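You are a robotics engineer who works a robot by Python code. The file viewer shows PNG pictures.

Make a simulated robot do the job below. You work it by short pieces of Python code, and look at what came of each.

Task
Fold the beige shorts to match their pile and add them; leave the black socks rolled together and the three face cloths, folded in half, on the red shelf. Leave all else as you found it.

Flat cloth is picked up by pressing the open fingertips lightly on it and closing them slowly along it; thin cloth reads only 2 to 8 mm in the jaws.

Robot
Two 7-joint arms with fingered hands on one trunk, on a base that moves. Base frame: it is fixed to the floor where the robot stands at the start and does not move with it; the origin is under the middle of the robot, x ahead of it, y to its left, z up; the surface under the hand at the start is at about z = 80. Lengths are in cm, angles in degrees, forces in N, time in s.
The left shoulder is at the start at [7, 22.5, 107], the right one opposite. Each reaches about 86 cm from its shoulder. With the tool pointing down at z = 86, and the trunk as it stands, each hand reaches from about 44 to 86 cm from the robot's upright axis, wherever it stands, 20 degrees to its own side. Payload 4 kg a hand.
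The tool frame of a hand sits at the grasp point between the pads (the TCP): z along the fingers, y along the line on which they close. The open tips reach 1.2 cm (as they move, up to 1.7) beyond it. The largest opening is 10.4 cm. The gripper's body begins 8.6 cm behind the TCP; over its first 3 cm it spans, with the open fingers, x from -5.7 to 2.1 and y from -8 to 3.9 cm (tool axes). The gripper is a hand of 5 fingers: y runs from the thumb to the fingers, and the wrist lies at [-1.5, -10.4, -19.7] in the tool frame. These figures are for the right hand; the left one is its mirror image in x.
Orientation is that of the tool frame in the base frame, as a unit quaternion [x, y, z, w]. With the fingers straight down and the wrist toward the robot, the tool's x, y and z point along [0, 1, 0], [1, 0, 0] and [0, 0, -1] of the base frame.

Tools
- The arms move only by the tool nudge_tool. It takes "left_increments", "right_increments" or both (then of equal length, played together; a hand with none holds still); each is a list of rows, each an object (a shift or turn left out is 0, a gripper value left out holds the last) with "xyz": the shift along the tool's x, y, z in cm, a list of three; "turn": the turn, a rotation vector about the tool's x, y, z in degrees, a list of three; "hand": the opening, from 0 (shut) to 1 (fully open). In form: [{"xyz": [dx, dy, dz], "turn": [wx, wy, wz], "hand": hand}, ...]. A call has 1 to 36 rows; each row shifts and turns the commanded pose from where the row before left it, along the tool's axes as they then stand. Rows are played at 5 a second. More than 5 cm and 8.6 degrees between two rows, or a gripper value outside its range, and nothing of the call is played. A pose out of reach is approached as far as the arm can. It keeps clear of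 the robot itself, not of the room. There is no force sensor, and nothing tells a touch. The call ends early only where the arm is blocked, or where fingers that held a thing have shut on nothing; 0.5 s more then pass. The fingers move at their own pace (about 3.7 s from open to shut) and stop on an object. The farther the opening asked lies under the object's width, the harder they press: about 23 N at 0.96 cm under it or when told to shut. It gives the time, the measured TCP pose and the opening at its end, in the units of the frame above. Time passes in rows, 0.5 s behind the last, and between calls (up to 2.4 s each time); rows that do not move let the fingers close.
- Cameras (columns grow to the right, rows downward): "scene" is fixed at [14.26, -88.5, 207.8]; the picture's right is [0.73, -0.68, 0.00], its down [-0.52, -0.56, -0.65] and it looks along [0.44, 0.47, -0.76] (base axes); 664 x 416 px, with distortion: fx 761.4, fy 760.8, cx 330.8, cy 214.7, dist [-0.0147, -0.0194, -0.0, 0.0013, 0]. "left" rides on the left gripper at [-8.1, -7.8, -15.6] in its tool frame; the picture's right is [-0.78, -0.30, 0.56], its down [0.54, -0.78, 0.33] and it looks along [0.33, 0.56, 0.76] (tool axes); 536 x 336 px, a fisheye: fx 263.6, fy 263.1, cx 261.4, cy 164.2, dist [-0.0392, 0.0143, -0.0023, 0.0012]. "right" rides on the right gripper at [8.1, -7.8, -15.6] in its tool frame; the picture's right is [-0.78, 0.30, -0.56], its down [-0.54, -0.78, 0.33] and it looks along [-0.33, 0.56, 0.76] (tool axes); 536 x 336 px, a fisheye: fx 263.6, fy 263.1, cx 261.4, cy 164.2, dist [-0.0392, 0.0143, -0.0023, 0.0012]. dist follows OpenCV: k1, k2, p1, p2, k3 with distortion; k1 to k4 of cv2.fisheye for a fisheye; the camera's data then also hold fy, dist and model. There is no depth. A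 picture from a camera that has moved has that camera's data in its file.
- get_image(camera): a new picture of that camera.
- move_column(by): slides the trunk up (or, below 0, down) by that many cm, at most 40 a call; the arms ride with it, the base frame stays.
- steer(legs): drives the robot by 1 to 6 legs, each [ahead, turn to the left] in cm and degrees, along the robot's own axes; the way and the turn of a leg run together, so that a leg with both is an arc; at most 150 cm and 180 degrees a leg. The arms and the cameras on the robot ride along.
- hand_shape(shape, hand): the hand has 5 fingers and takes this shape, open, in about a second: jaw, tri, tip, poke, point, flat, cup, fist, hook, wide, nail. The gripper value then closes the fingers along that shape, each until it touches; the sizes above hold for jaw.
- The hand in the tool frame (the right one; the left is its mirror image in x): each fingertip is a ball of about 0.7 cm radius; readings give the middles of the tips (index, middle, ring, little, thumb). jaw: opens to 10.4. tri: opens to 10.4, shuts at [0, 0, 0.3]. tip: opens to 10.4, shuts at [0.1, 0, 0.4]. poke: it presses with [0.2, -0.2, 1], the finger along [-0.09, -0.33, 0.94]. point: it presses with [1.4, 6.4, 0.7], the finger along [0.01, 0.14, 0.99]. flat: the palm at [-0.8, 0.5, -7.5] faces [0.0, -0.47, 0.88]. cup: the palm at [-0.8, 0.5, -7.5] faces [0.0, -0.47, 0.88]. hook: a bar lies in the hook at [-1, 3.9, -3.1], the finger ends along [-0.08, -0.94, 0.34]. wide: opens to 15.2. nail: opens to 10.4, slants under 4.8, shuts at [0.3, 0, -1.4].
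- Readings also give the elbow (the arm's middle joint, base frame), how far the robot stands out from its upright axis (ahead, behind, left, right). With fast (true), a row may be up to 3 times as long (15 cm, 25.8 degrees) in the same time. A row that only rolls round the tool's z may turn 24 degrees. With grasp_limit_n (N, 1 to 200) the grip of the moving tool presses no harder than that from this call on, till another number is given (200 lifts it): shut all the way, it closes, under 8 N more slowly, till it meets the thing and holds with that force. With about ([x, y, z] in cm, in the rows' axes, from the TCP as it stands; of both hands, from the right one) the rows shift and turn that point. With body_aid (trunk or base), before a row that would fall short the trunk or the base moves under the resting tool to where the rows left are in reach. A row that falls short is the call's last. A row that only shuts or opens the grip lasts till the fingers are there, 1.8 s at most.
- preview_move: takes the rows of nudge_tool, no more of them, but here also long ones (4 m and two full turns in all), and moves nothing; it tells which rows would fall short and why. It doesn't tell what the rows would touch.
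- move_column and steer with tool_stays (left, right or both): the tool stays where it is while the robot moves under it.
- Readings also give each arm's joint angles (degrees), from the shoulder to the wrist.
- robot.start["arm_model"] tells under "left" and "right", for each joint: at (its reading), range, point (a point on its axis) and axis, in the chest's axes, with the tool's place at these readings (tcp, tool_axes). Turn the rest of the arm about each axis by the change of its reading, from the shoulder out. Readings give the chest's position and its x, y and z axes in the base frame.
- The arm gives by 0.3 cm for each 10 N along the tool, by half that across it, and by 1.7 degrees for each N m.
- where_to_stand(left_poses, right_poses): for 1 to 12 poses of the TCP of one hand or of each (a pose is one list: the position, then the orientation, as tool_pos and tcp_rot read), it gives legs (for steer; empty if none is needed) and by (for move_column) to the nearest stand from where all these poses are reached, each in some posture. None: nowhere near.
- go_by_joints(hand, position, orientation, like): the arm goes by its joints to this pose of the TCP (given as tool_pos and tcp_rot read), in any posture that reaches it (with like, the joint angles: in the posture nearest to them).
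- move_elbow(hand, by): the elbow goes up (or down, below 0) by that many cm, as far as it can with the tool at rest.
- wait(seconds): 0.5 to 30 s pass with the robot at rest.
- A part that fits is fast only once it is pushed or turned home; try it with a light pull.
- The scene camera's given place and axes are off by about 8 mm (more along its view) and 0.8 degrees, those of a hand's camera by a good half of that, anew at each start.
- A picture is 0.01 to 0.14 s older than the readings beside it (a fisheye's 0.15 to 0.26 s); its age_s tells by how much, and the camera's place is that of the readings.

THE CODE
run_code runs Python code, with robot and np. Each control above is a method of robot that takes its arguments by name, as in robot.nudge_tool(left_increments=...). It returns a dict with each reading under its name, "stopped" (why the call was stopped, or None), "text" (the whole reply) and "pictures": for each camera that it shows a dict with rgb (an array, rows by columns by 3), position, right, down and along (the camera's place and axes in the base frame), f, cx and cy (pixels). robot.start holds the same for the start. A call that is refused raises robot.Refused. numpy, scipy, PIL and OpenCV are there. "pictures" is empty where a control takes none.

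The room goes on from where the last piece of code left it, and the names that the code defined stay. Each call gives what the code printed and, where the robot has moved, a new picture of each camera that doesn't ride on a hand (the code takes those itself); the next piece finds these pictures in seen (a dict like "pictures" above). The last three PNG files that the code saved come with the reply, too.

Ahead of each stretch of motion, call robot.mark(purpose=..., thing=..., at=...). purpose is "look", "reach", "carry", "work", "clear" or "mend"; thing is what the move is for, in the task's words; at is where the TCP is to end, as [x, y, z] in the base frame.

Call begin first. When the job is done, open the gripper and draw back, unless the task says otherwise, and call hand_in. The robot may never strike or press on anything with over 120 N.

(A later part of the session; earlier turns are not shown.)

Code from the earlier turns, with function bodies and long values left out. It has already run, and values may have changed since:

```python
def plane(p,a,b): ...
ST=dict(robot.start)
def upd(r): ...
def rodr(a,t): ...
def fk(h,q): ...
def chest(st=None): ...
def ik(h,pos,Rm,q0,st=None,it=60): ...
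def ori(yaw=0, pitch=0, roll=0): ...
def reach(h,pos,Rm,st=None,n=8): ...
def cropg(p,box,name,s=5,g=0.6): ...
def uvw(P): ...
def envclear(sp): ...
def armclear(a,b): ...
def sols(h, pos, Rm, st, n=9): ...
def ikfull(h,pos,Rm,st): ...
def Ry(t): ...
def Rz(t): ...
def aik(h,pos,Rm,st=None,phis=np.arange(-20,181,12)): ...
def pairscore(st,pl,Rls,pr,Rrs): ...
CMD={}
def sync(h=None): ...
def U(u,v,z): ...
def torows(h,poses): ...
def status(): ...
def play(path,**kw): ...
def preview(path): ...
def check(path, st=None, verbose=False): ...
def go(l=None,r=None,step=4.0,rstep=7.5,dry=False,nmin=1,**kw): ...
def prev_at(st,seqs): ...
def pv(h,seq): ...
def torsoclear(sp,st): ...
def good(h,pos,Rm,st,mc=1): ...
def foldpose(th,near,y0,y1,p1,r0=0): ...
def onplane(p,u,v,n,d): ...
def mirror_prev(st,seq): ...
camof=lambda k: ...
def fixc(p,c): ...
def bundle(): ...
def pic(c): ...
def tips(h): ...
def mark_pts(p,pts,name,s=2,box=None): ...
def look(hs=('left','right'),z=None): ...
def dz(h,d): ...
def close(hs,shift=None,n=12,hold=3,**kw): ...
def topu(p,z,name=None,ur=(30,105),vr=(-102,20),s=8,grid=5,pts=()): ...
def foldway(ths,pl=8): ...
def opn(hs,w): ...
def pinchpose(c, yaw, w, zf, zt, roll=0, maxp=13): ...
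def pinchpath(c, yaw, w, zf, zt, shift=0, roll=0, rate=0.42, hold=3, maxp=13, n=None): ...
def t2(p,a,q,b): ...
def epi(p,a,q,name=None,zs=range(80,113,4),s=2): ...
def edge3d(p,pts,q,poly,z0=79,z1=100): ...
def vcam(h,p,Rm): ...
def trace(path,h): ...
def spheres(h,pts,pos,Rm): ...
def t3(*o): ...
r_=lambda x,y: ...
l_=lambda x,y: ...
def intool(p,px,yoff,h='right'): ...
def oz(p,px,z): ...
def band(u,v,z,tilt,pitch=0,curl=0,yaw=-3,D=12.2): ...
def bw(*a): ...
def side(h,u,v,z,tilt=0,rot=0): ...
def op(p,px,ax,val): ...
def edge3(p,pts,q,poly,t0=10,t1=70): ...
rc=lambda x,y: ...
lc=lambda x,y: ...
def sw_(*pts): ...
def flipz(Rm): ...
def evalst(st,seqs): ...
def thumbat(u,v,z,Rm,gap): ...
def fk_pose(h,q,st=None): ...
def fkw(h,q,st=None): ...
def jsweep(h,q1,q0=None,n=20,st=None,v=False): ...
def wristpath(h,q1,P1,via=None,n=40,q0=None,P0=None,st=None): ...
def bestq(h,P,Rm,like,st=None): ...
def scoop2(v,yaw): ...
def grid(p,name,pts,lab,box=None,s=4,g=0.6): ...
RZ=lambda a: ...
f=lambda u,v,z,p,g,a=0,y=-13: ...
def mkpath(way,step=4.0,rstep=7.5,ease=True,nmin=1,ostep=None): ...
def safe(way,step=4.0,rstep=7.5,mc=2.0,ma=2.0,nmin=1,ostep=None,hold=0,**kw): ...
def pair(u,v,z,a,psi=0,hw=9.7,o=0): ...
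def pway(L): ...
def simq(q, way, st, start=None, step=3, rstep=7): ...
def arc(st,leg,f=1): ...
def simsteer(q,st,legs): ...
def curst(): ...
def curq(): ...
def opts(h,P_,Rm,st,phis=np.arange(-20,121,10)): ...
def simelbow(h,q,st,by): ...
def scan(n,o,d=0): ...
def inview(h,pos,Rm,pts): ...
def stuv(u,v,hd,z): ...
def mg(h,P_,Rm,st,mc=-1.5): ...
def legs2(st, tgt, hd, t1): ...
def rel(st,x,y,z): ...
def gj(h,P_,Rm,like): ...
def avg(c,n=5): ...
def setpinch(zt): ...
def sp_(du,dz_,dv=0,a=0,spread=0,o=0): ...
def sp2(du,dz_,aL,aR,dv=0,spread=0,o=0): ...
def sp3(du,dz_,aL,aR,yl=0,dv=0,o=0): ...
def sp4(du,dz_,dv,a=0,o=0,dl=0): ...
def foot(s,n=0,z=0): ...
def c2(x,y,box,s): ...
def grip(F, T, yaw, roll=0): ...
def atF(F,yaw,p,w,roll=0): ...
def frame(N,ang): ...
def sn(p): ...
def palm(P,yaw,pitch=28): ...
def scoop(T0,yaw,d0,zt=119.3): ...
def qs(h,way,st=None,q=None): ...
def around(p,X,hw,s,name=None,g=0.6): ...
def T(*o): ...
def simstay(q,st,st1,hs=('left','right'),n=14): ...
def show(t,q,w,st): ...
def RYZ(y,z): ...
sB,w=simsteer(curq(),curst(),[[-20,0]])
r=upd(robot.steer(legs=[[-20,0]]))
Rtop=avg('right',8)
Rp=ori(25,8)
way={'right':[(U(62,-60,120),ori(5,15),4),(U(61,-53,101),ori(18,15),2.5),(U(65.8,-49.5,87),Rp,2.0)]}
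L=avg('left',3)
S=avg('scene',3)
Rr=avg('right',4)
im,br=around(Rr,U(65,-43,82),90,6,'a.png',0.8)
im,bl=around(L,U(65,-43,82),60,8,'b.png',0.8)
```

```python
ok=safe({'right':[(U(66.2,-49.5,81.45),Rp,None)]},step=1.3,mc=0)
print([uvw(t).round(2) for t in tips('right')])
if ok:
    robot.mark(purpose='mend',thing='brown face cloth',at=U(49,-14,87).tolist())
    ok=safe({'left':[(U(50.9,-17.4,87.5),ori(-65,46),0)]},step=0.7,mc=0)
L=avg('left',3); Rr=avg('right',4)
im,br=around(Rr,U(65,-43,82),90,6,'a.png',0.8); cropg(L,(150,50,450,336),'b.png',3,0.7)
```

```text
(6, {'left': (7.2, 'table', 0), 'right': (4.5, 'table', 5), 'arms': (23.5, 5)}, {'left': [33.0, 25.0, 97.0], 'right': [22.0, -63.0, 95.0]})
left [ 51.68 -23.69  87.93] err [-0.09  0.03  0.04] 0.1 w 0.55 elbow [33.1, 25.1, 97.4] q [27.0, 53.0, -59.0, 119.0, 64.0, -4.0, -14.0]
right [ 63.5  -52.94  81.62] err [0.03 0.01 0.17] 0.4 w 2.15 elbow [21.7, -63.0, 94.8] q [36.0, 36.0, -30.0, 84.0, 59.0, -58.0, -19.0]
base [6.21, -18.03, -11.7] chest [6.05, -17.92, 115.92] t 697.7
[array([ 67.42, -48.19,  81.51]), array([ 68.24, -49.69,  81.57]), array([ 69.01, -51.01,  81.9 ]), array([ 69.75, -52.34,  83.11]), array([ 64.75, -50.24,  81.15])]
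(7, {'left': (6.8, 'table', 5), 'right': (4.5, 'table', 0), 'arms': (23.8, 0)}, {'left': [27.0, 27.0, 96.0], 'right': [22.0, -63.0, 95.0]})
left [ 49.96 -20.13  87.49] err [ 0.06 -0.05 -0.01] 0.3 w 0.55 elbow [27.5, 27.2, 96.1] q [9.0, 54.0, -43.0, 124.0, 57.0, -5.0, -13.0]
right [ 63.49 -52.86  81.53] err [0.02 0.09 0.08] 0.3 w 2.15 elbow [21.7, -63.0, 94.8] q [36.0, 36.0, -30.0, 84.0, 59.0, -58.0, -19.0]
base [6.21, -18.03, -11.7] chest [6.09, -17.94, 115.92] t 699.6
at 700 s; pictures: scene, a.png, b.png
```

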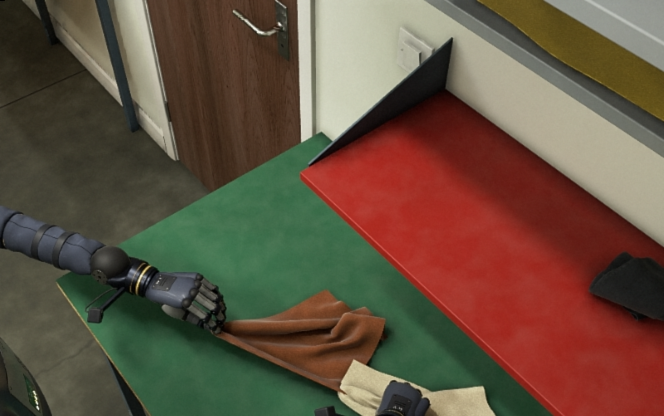

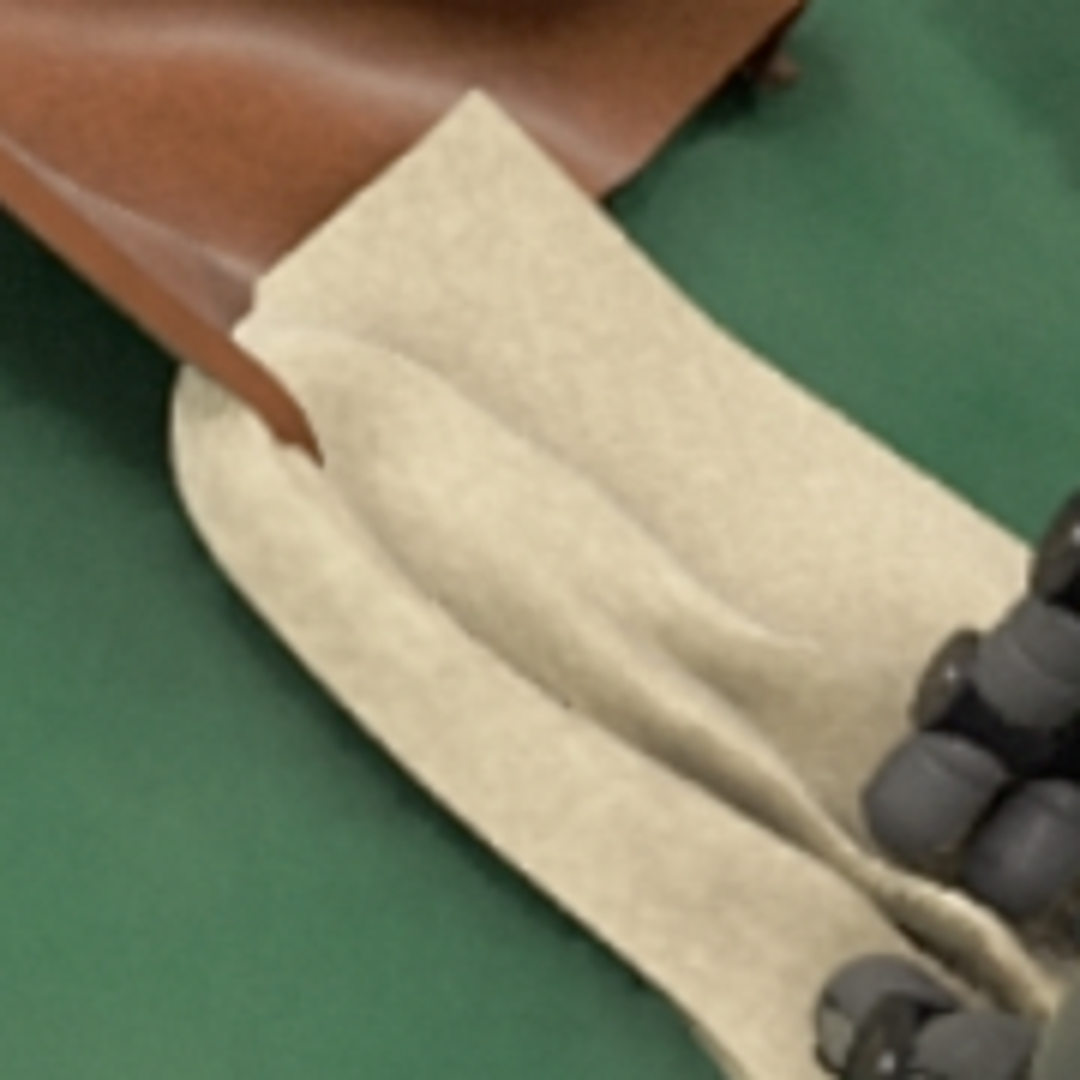

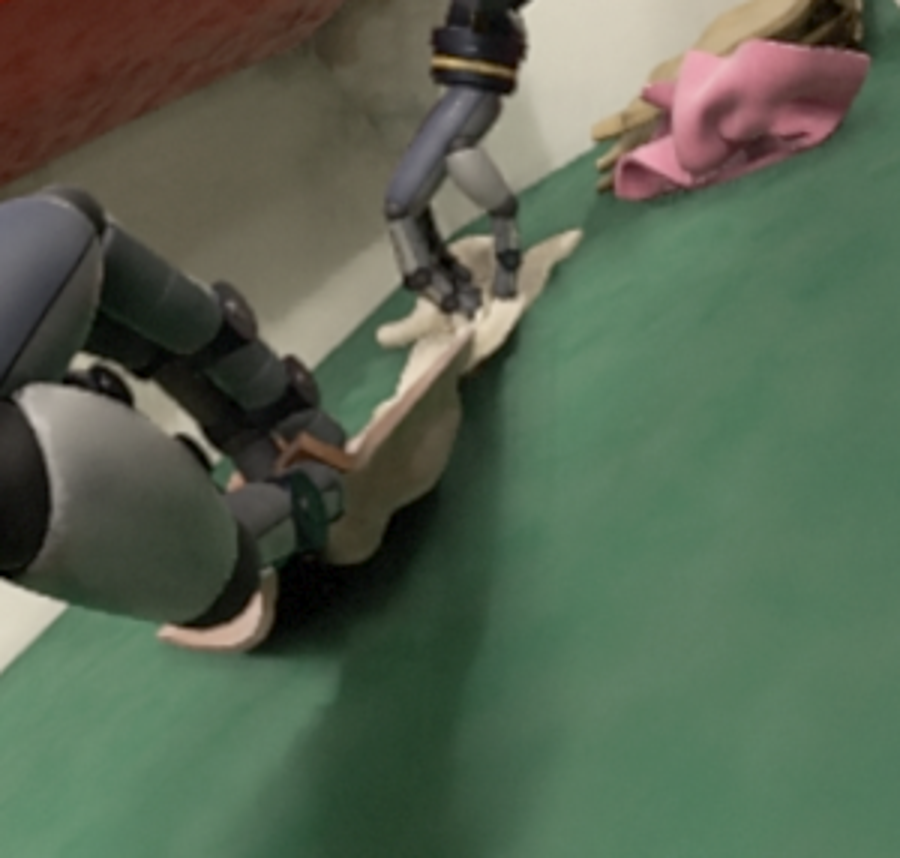

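```python
ok=safe({'right':[(U(66.1,-49.5,81.2),Rp,0)]},step=1.3,mc=0,ostep=0.45,hold=2)
print([uvw(t).round(2) for t in tips('right')])
if ok:
    ok=safe({'left':[(U(49.4,-14.7,87.5),ori(-63,46),0)]},step=0.6,mc=0)
L=avg('left',3); Rr=avg('right',4)
im,br=around(Rr,U(65,-42,82),90,6,'a.png',0.8); cropg(L,(150,50,450,336),'b.png',3,0.7)
```

```text
(6, {'left': (6.8, 'table', 0), 'right': (4.2, 'table', 4), 'arms': (27.1, 0)}, {'left': [27.0, 27.0, 96.0], 'right': [22.0, -63.0, 95.0]})
left [ 49.94 -20.07  87.49] err [ 0.04  0.01 -0.01] 0.3 w 0.55 elbow [27.5, 27.2, 96.1] q [9.0, 54.0, -43.0, 124.0, 57.0, -5.0, -13.0]
right [ 63.5  -52.88  81.44] err [0.13 0.07 0.24] 0.4 w 0.78 elbow [21.6, -63.0, 94.7] q [36.0, 36.0, -30.0, 84.0, 60.0, -58.0, -19.0]
base [6.21, -18.03, -11.7] chest [6.09, -17.9, 115.92] t 702.0
[array([ 67.15, -48.35,  81.31]), array([ 67.84, -49.85,  81.18]), array([ 68.3 , -51.46,  81.46]), array([ 68.89, -52.88,  82.75]), array([ 65.82, -49.46,  81.25])]
(7, {'left': (6.8, 'table', 0), 'right': (4.2, 'table', 0), 'arms': (27.3, 0)}, {'left': [25.0, 29.0, 97.0], 'right': [22.0, -63.0, 95.0]})
left [ 48.63 -17.53  87.48] err [ 0.08 -0.22 -0.02] 0.2 w 0.0 elbow [24.5, 28.9, 97.0] q [-0.0, 57.0, -36.0, 128.0, 55.0, -3.0, -12.0]
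right [ 63.35 -52.62  81.44] err [-0.02  0.33  0.24] 0.6 w 0.66 elbow [21.6, -63.0, 94.7] q [36.0, 36.0, -30.0, 84.0, 60.0, -58.0, -19.0]
base [6.21, -18.03, -11.7] chest [6.07, -17.95, 115.92] t 703.9
at 704 s; pictures: scene, a.png, b.png
```

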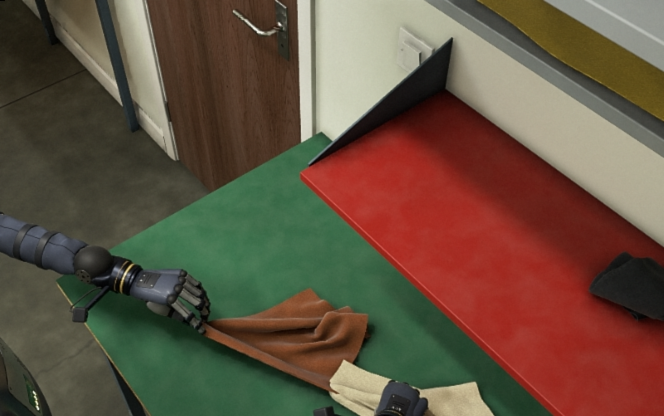

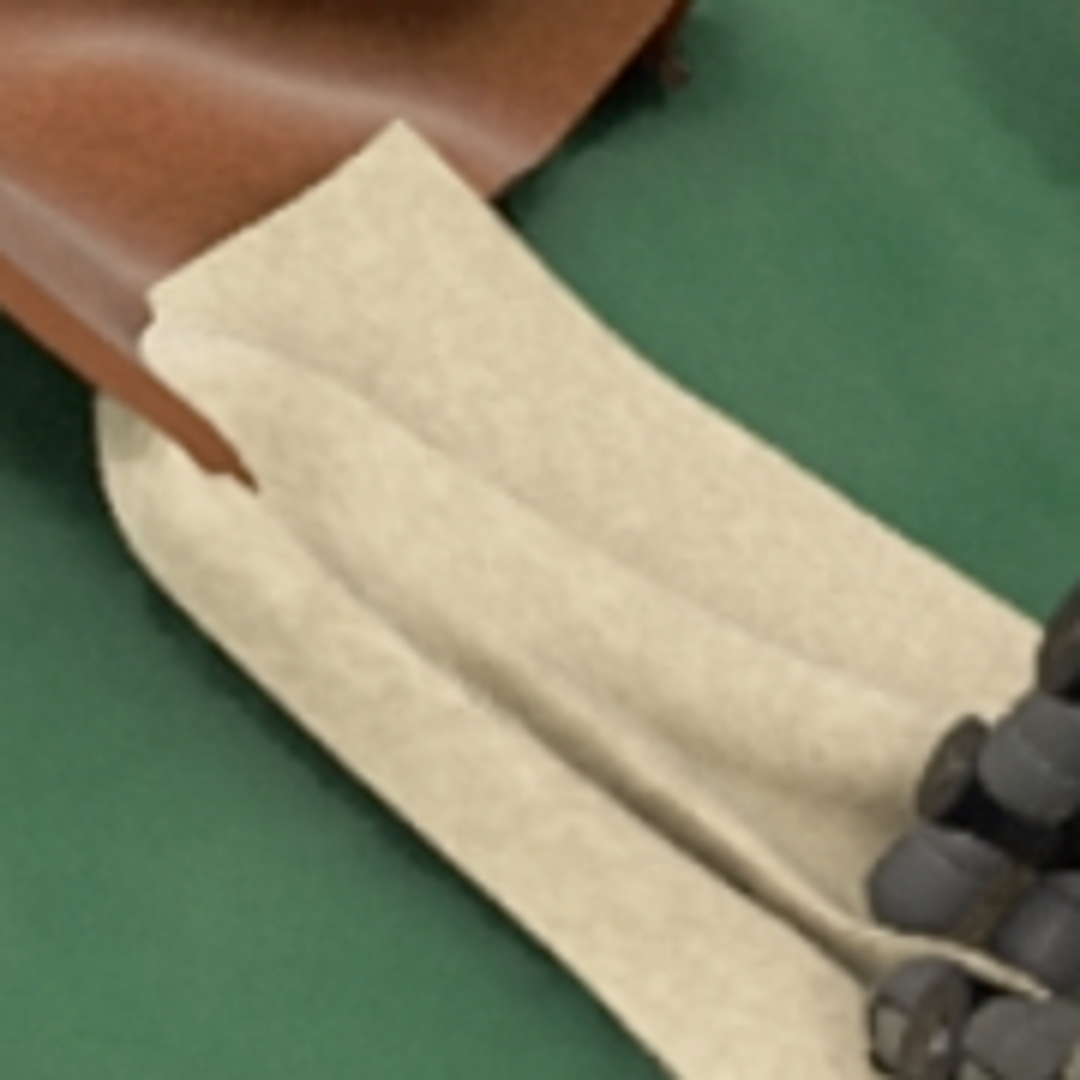

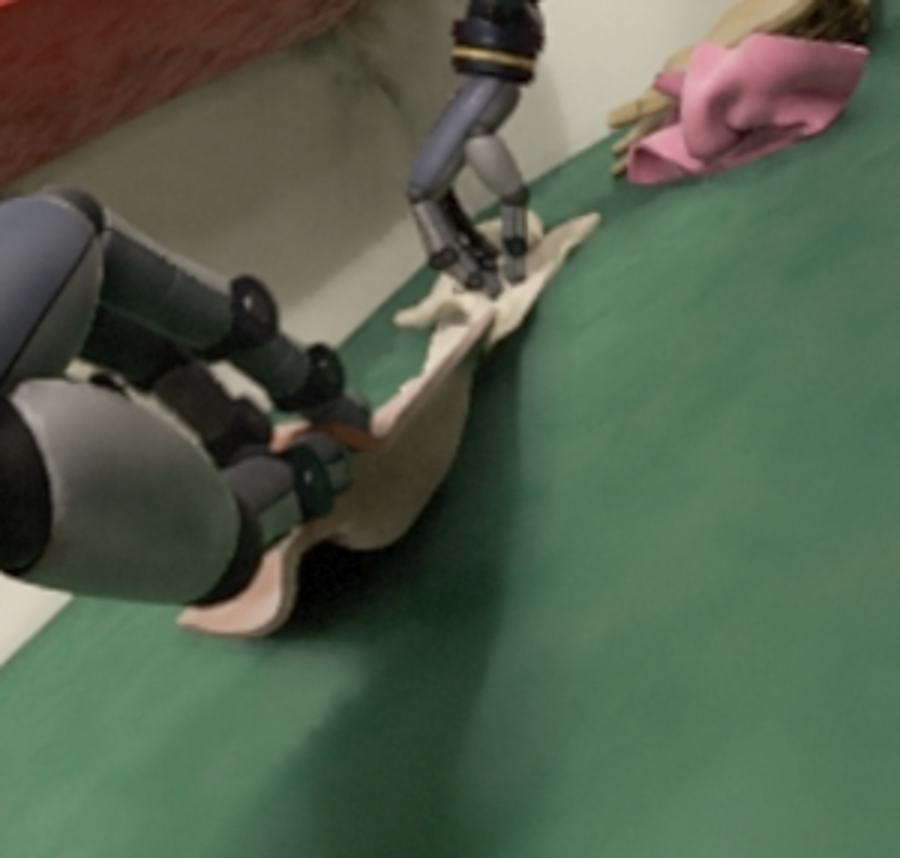

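```python
PR=np.array([66.5,-49.3,81.3]); dh=np.array([-0.443,0.896])
def Lat(D,el=21.5): return U(*(PR[:2]+dh*D*np.cos(np.radians(el))),PR[2]+D*np.sin(np.radians(el)))
Rl=ori(-66.7,66)
ok=safe({'left':[(Lat(36.0,11),ori(-65,52),0),(Lat(36.0),Rl,0)]},step=2,rstep=6,mc=0)
Rr=avg('right',4); im,br=around(Rr,U(62,-40,85),90,6,'c.png',0.8)
if ok: ok=safe({'left':[(Lat(39.5),Rl,0)]},step=0.6,mc=0)
L=avg('left',3); Rr=avg('right',4)
im,br=around(Rr,U(62,-40,85),90,6,'a.png',0.8); cropg(L,(150,50,450,336),'b.png',3,0.7)
```

```text
(7, {'left': (6.6, 'table', 1), 'right': (4.2, 'table', 0), 'arms': (26.5, 4)}, {'left': [31.0, 27.0, 98.0], 'right': [22.0, -63.0, 95.0]})
left [ 50.44 -21.95  94.51] err [-0.12  0.06  0.02] 0.1 w 0.0 elbow [30.4, 27.0, 97.7] q [19.0, 56.0, -55.0, 122.0, 52.0, 19.0, -5.0]
right [ 63.4  -52.8   81.45] err [0.03 0.15 0.25] 0.4 w 0.66 elbow [21.6, -63.0, 94.7] q [36.0, 36.0, -30.0, 84.0, 59.0, -58.0, -19.0]
base [6.21, -18.03, -11.7] chest [6.05, -17.87, 115.92] t 705.9
(7, {'left': (8.1, 'table', 0), 'right': (4.2, 'table', 0), 'arms': (26.9, 0)}, {'left': [29.0, 30.0, 101.0], 'right': [22.0, -63.0, 95.0]})
left [ 49.42 -19.31  95.51] err [ 0.14 -0.29 -0.27] 0.4 w 0.0 elbow [29.2, 29.4, 100.3] q [17.0, 62.0, -54.0, 126.0, 52.0, 22.0, -4.0]
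right [ 63.33 -52.48  81.54] err [-0.04  0.47  0.34] 0.8 w 0.62 elbow [21.6, -63.0, 94.7] q [36.0, 36.0, -30.0, 84.0, 60.0, -58.0, -19.0]
base [6.21, -18.03, -11.7] chest [6.09, -17.94, 115.92] t 707.9
at 708 s; pictures: scene, c.png, a.png, b.png
```

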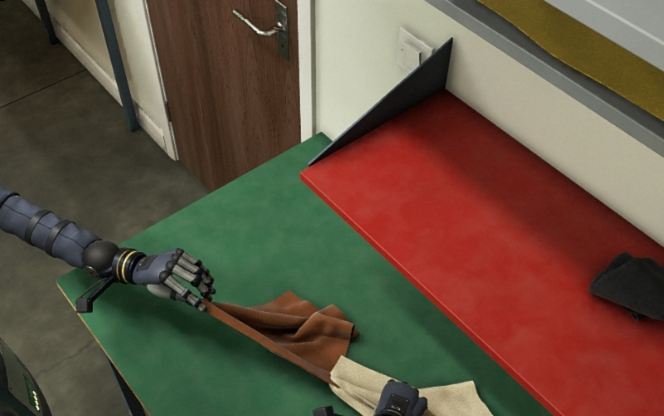

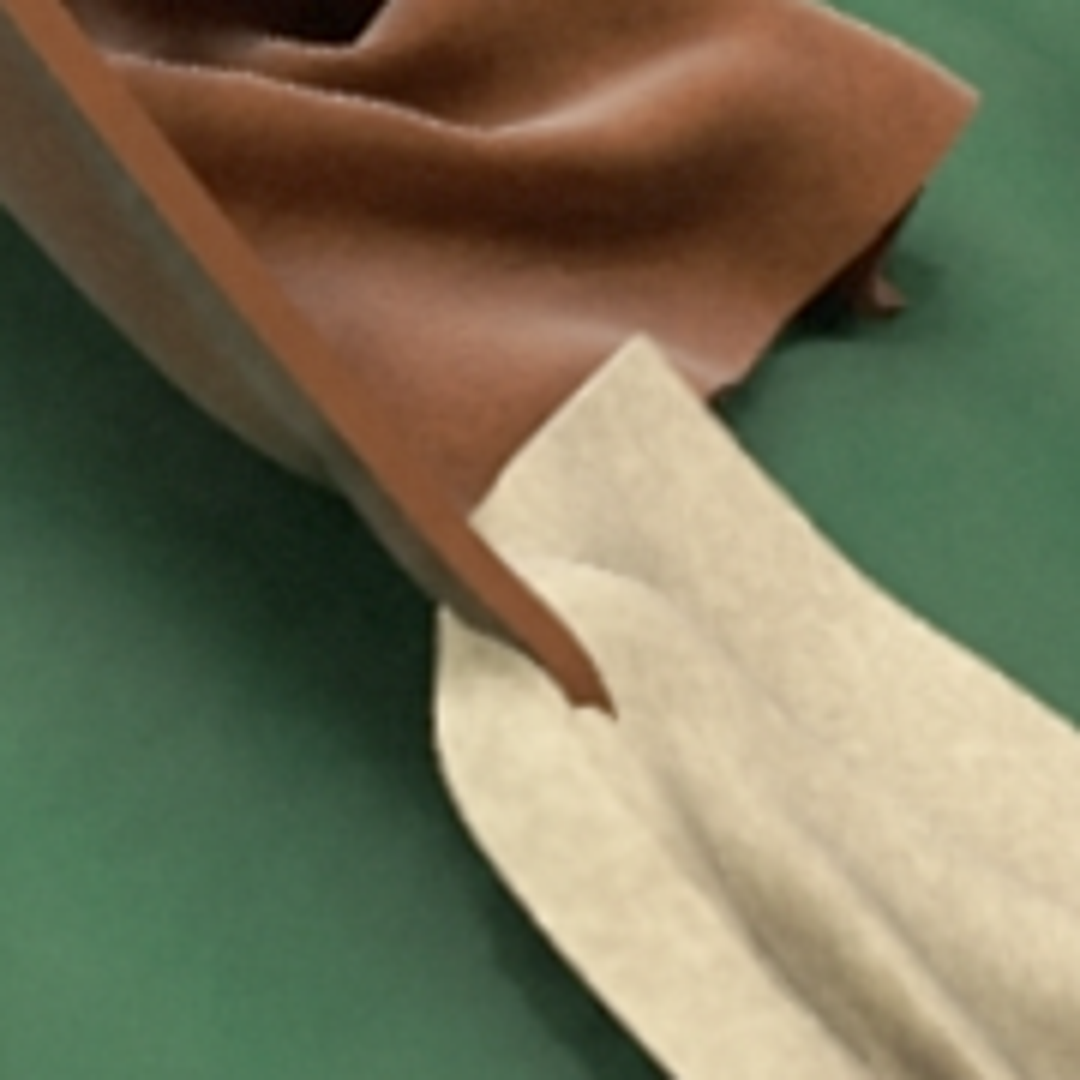

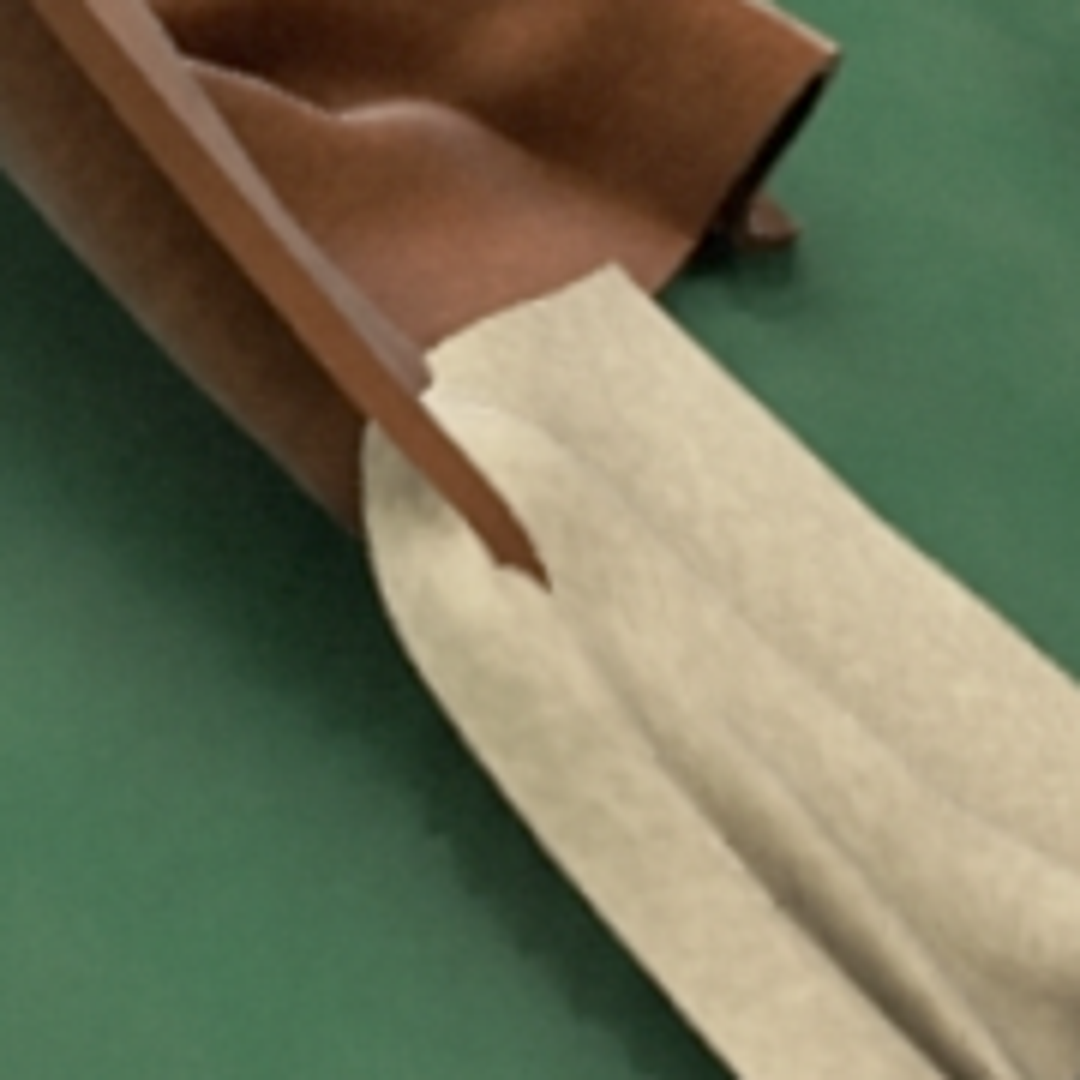

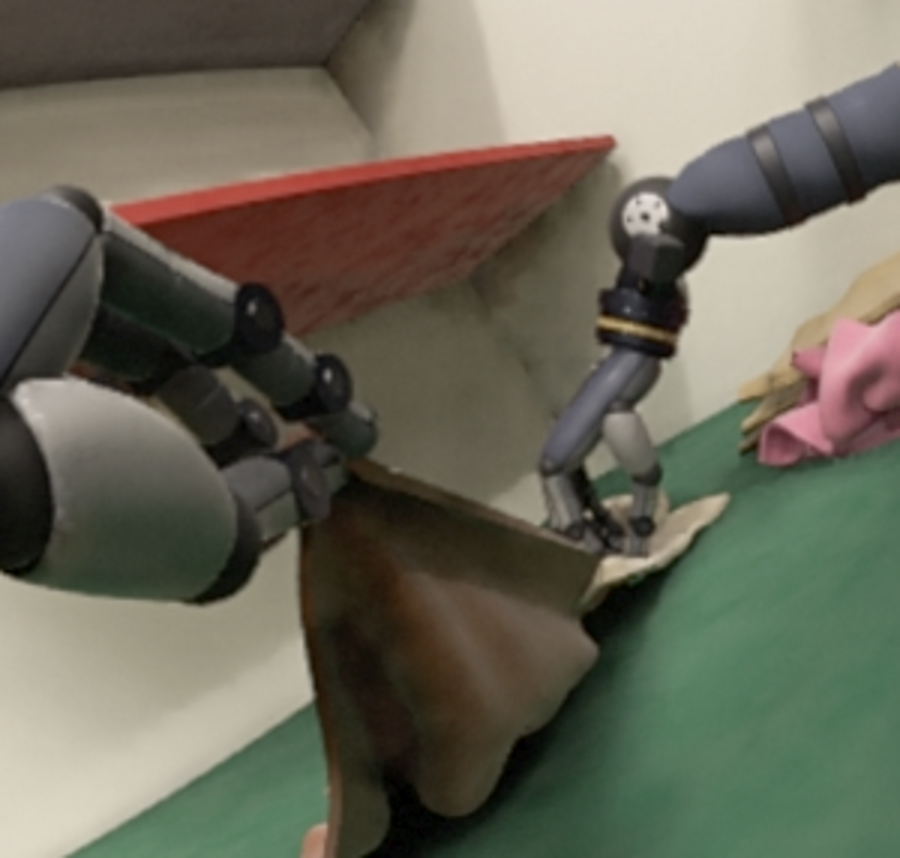

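```python
def pull_err():
    return [np.linalg.norm(np.array(ST[h+'_tool_pos'])-CMD[h][0]).round(2) for h in ('left','right')]
for D,n in [(41.2,'c.png'),(42.8,'a.png')]:
    ok=safe({'left':[(Lat(D),Rl,0)]},step=0.6,mc=0)
    Rr=avg('right',3); im,br=around(Rr,U(61,-38,85),90,6,n,0.8); e=pull_err(); print(D,e)
    if not ok or e[0]>1.0 or e[0]<0.2: break
L=avg('left',3); cropg(L,(150,50,450,336),'b.png',3,0.7)
```

```text
(4, {'left': (9.4, 'table', 0), 'right': (4.2, 'table', 0), 'arms': (30.0, 0)}, {'left': [29.0, 31.0, 102.0], 'right': [22.0, -63.0, 95.0]})
left [ 48.81 -18.02  95.96] err [ 0.16 -0.45 -0.44] 0.6 w 0.0 elbow [28.6, 30.4, 101.8] q [15.0, 66.0, -53.0, 128.0, 53.0, 23.0, -4.0]
right [ 63.27 -52.12  81.64] err [-0.1   0.83  0.44] 1.2 w 0.62 elbow [21.6, -62.9, 94.6] q [36.0, 36.0, -30.0, 84.0, 60.0, -58.0, -18.0]
base [6.21, -18.03, -11.7] chest [6.08, -17.92, 115.92] t 709.0
41.2 [np.float64(0.65), np.float64(0.94)]
(4, {'left': (10.0, 'table', 0), 'right': (4.2, 'table', 0), 'arms': (31.5, 0)}, {'left': [28.0, 32.0, 104.0], 'right': [22.0, -63.0, 95.0]})
left [ 48.24 -16.69  96.62] err [ 0.17 -0.49 -0.37] 0.5 w 0.0 elbow [28.0, 31.5, 103.5] q [14.0, 69.0, -52.0, 129.0, 53.0, 26.0, -3.0]
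right [ 63.25 -52.04  81.63] err [-0.12  0.91  0.43] 1.3 w 0.55 elbow [21.6, -62.9, 94.6] q [36.0, 36.0, -30.0, 85.0, 60.0, -58.0, -19.0]
base [6.21, -18.03, -11.7] chest [6.08, -17.93, 115.92] t 710.3
42.8 [np.float64(0.64), np.float64(1.01)]
at 711 s; pictures: scene, c.png, a.png, b.png
```

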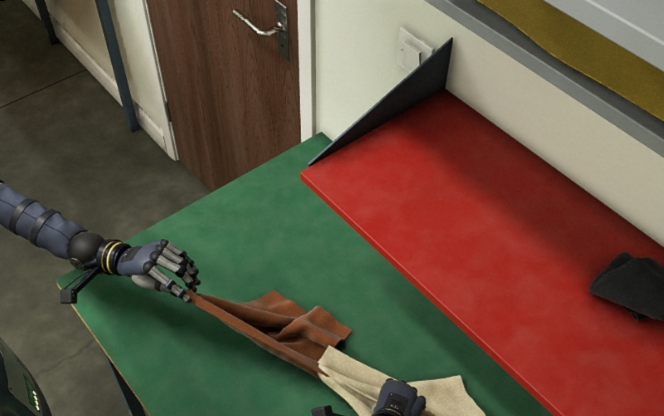

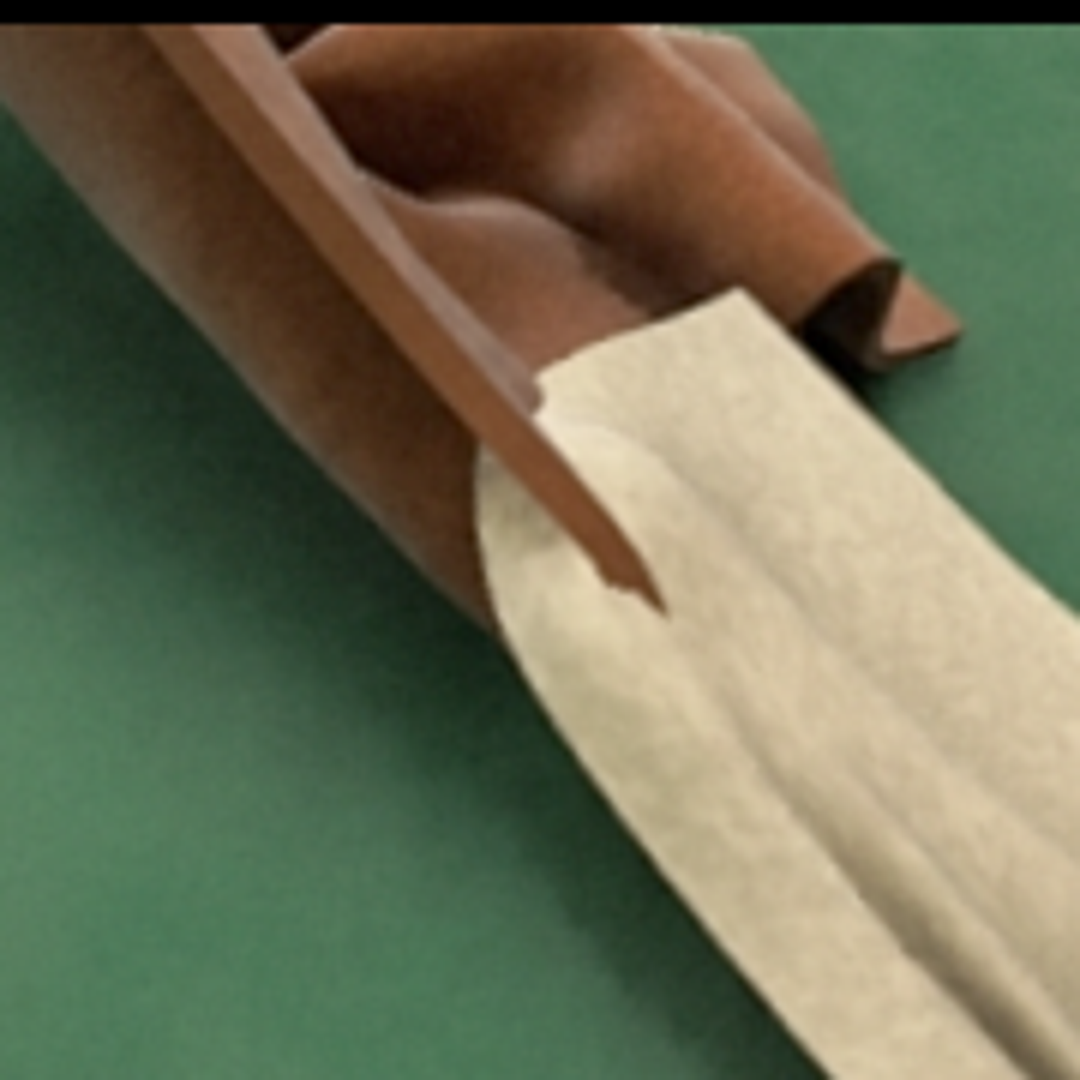

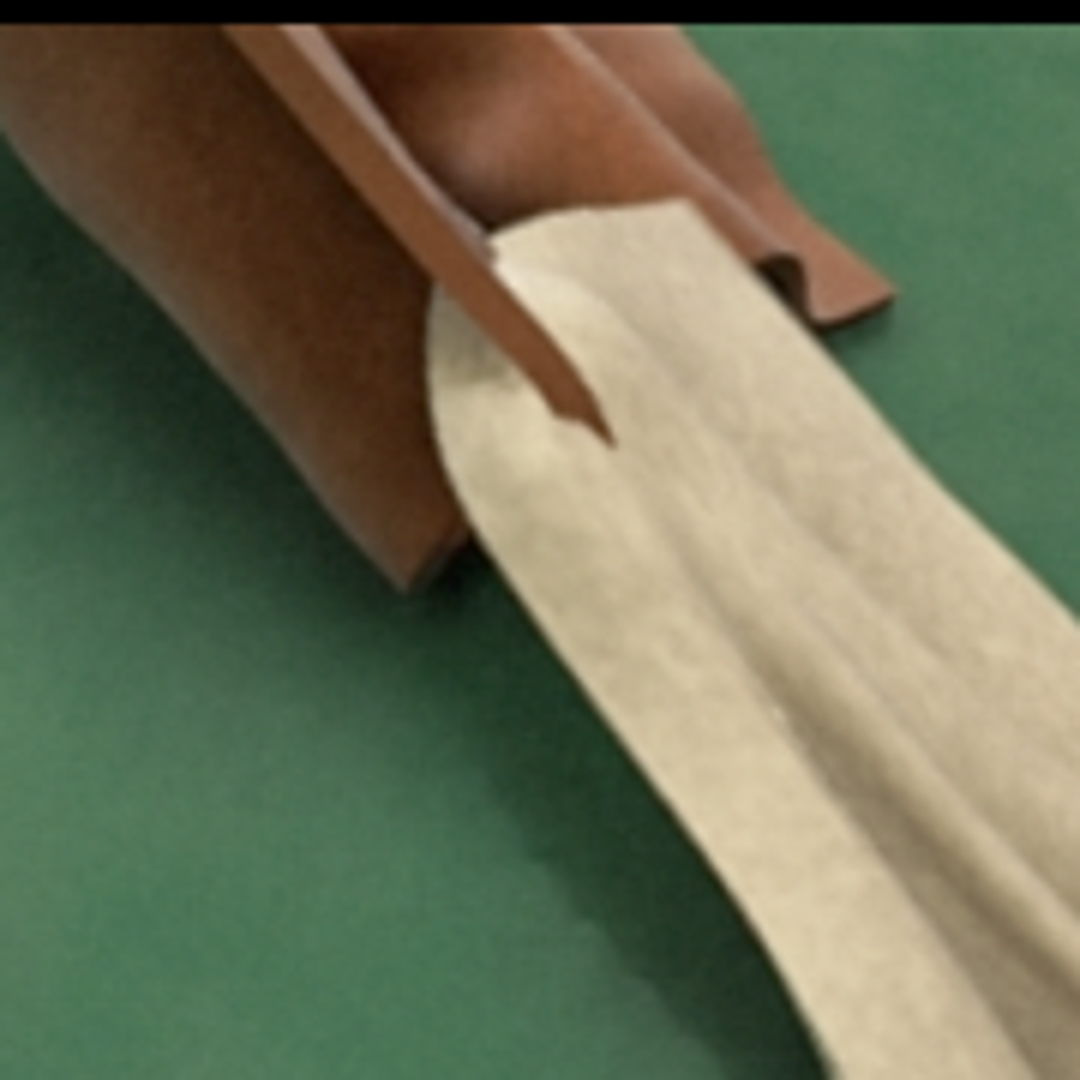

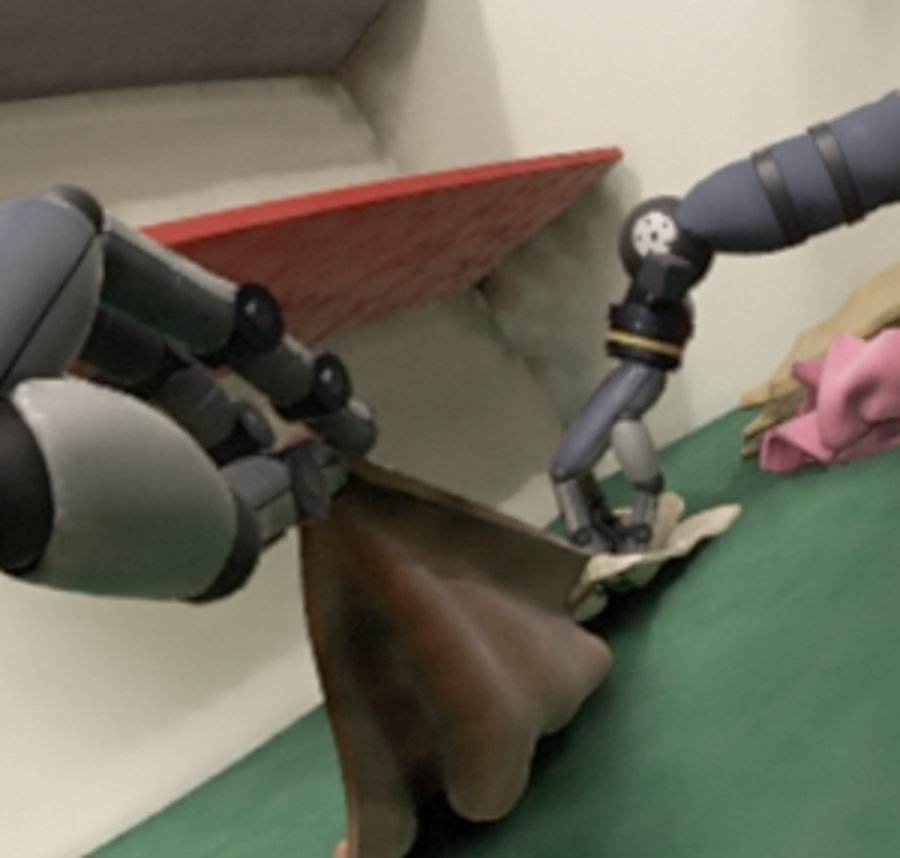

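```python
Rl2=ori(-55,42)
robot.mark(purpose='mend',thing='brown face cloth',at=U(48.5,-20,82.0).tolist())
ok=safe({'left':[(Lat(39.5,17),ori(-65,58),0),(U(50,-17.5,86),ori(-60,47),0),(U(48.5,-19.0,82.2),Rl2,0)]},step=1.8,rstep=6,mc=0)
if ok:
    robot.mark(purpose='clear',thing='brown and cream face cloths',at=U(50,-8,92).tolist())
    P=CMD['right'][0]
    way={'left':[(U(48.3,-18.6,82.8),Rl2,2.2),(U(46.5,-15,84.5),Rl2,3.2),(U(50,-9,91),ori(-65,36),4)],
         'right':[(P+np.array([0,0,0.5]),Rp,2.2),(P+np.array([0,0,3]),Rp,3.2),(U(58,-44,92),ori(10,12),4)]}
    ok=safe(way,step=2.5,rstep=6,mc=0,ostep=0.5)
L=avg('left',3); Rr=avg('right',3); S=avg('scene',3)
cropg(L,(100,0,536,336),'a.png',2,0.7); cropg(Rr,(0,0,436,336),'b.png',2,0.7); topu(S,80.6,'c.png',ur=(38,90),vr=(-60,-5),s=18)
```

```text
(11, {'left': (2.0, 'table', 10), 'right': (4.2, 'table', 0), 'arms': (26.4, 10)}, {'left': [15.0, 18.0, 87.0], 'right': [22.0, -63.0, 95.0]})
left [ 47.37 -21.47  82.26] err [-0.05  0.08  0.06] 0.2 w 0.0 elbow [14.6, 18.3, 86.9] q [-15.0, 28.0, -23.0, 126.0, 43.0, -22.0, -25.0]
right [ 63.37 -52.85  81.4 ] err [-0.   0.1  0.2] 0.3 w 0.39 elbow [21.5, -63.0, 94.7] q [36.0, 36.0, -30.0, 84.0, 60.0, -58.0, -19.0]
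base [6.21, -18.03, -11.7] chest [6.05, -17.86, 115.9] t 714.2
(13, {'left': (2.0, 'table', 0), 'right': (4.2, 'table', 0), 'arms': (26.4, 0)}, {'left': [24.0, 32.0, 102.0], 'right': [18.0, -65.0, 95.0]})
left [ 49.4  -11.57  91.03] err [-0.05  0.08  0.03] 0.2 w 3.98 elbow [23.5, 32.0, 102.0] q [-9.0, 66.0, -15.0, 133.0, 84.0, -19.0, -28.0]
right [ 55.58 -47.01  92.05] err [0.   0.01 0.05] 0.2 w 3.9 elbow [18.0, -64.6, 94.5] q [30.0, 40.0, -26.0, 120.0, 39.0, -74.0, 21.0]
base [6.21, -18.03, -11.7] chest [6.09, -17.92, 115.92] t 718.0
at 718 s; pictures: scene, a.png, b.png, c.png
```

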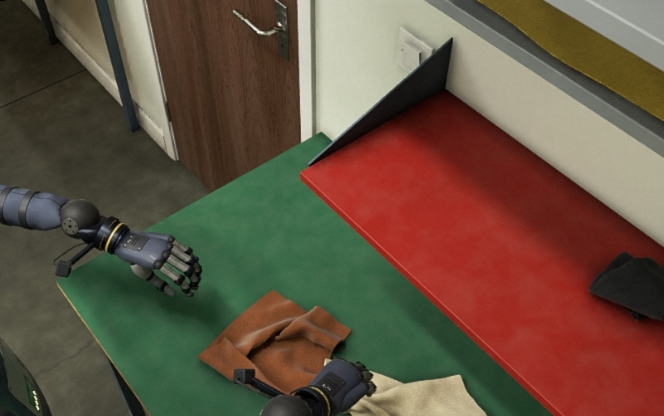

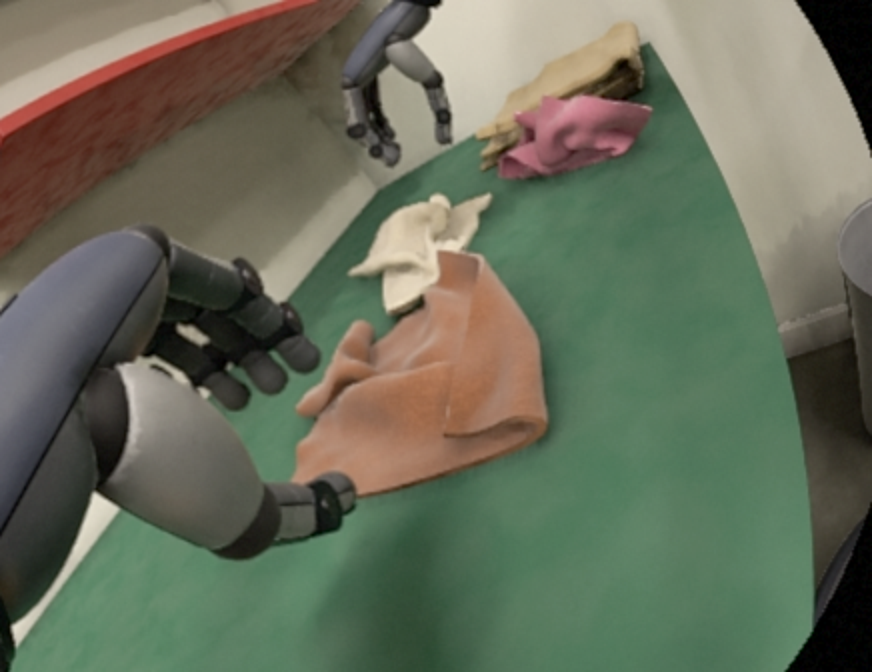

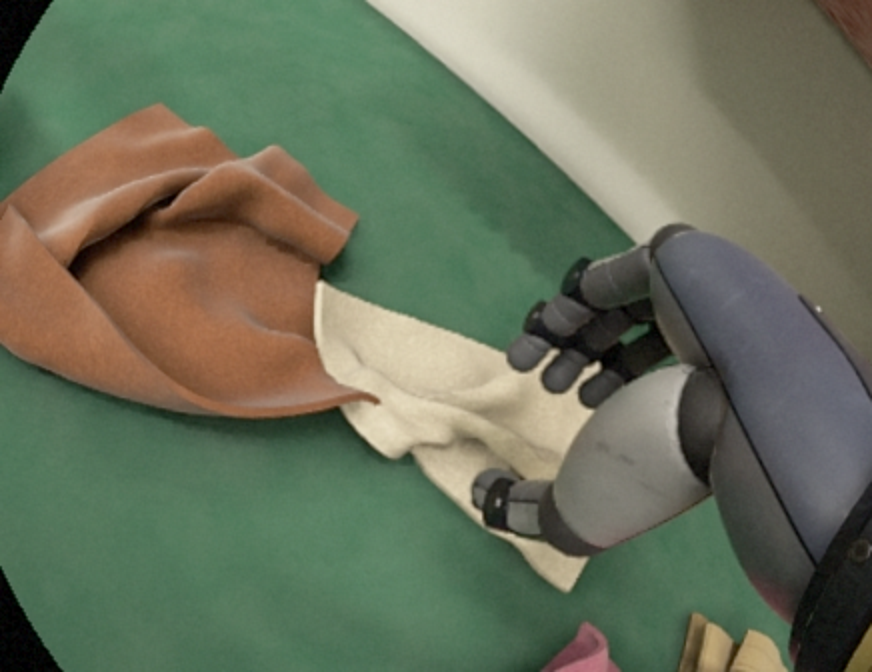

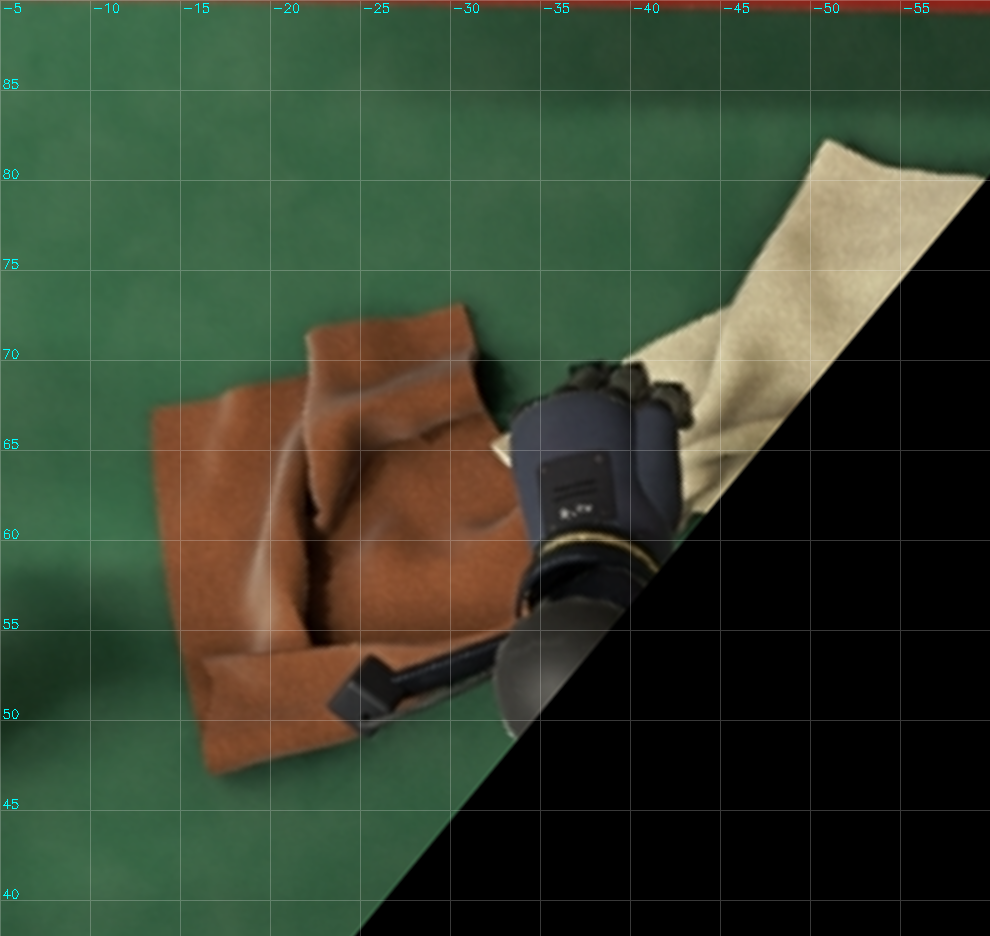

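```python
L=avg('left',6); S=avg('scene',6); Rr=avg('right',6)
im,bl=around(L,U(54,-20,82),65,8,'a.png',0.7); im,bs=around(S,U(57,-19,82),60,8,'b.png',0.7); im,br=around(Rr,U(57,-22,82),70,7,'c.png',0.7); print(bl,bs,br)
```

```text
(257, 131, 387, 261) (187, 271, 307, 391) (-18, 42, 122, 182)
at 718 s; pictures: a.png, b.png, c.png
```

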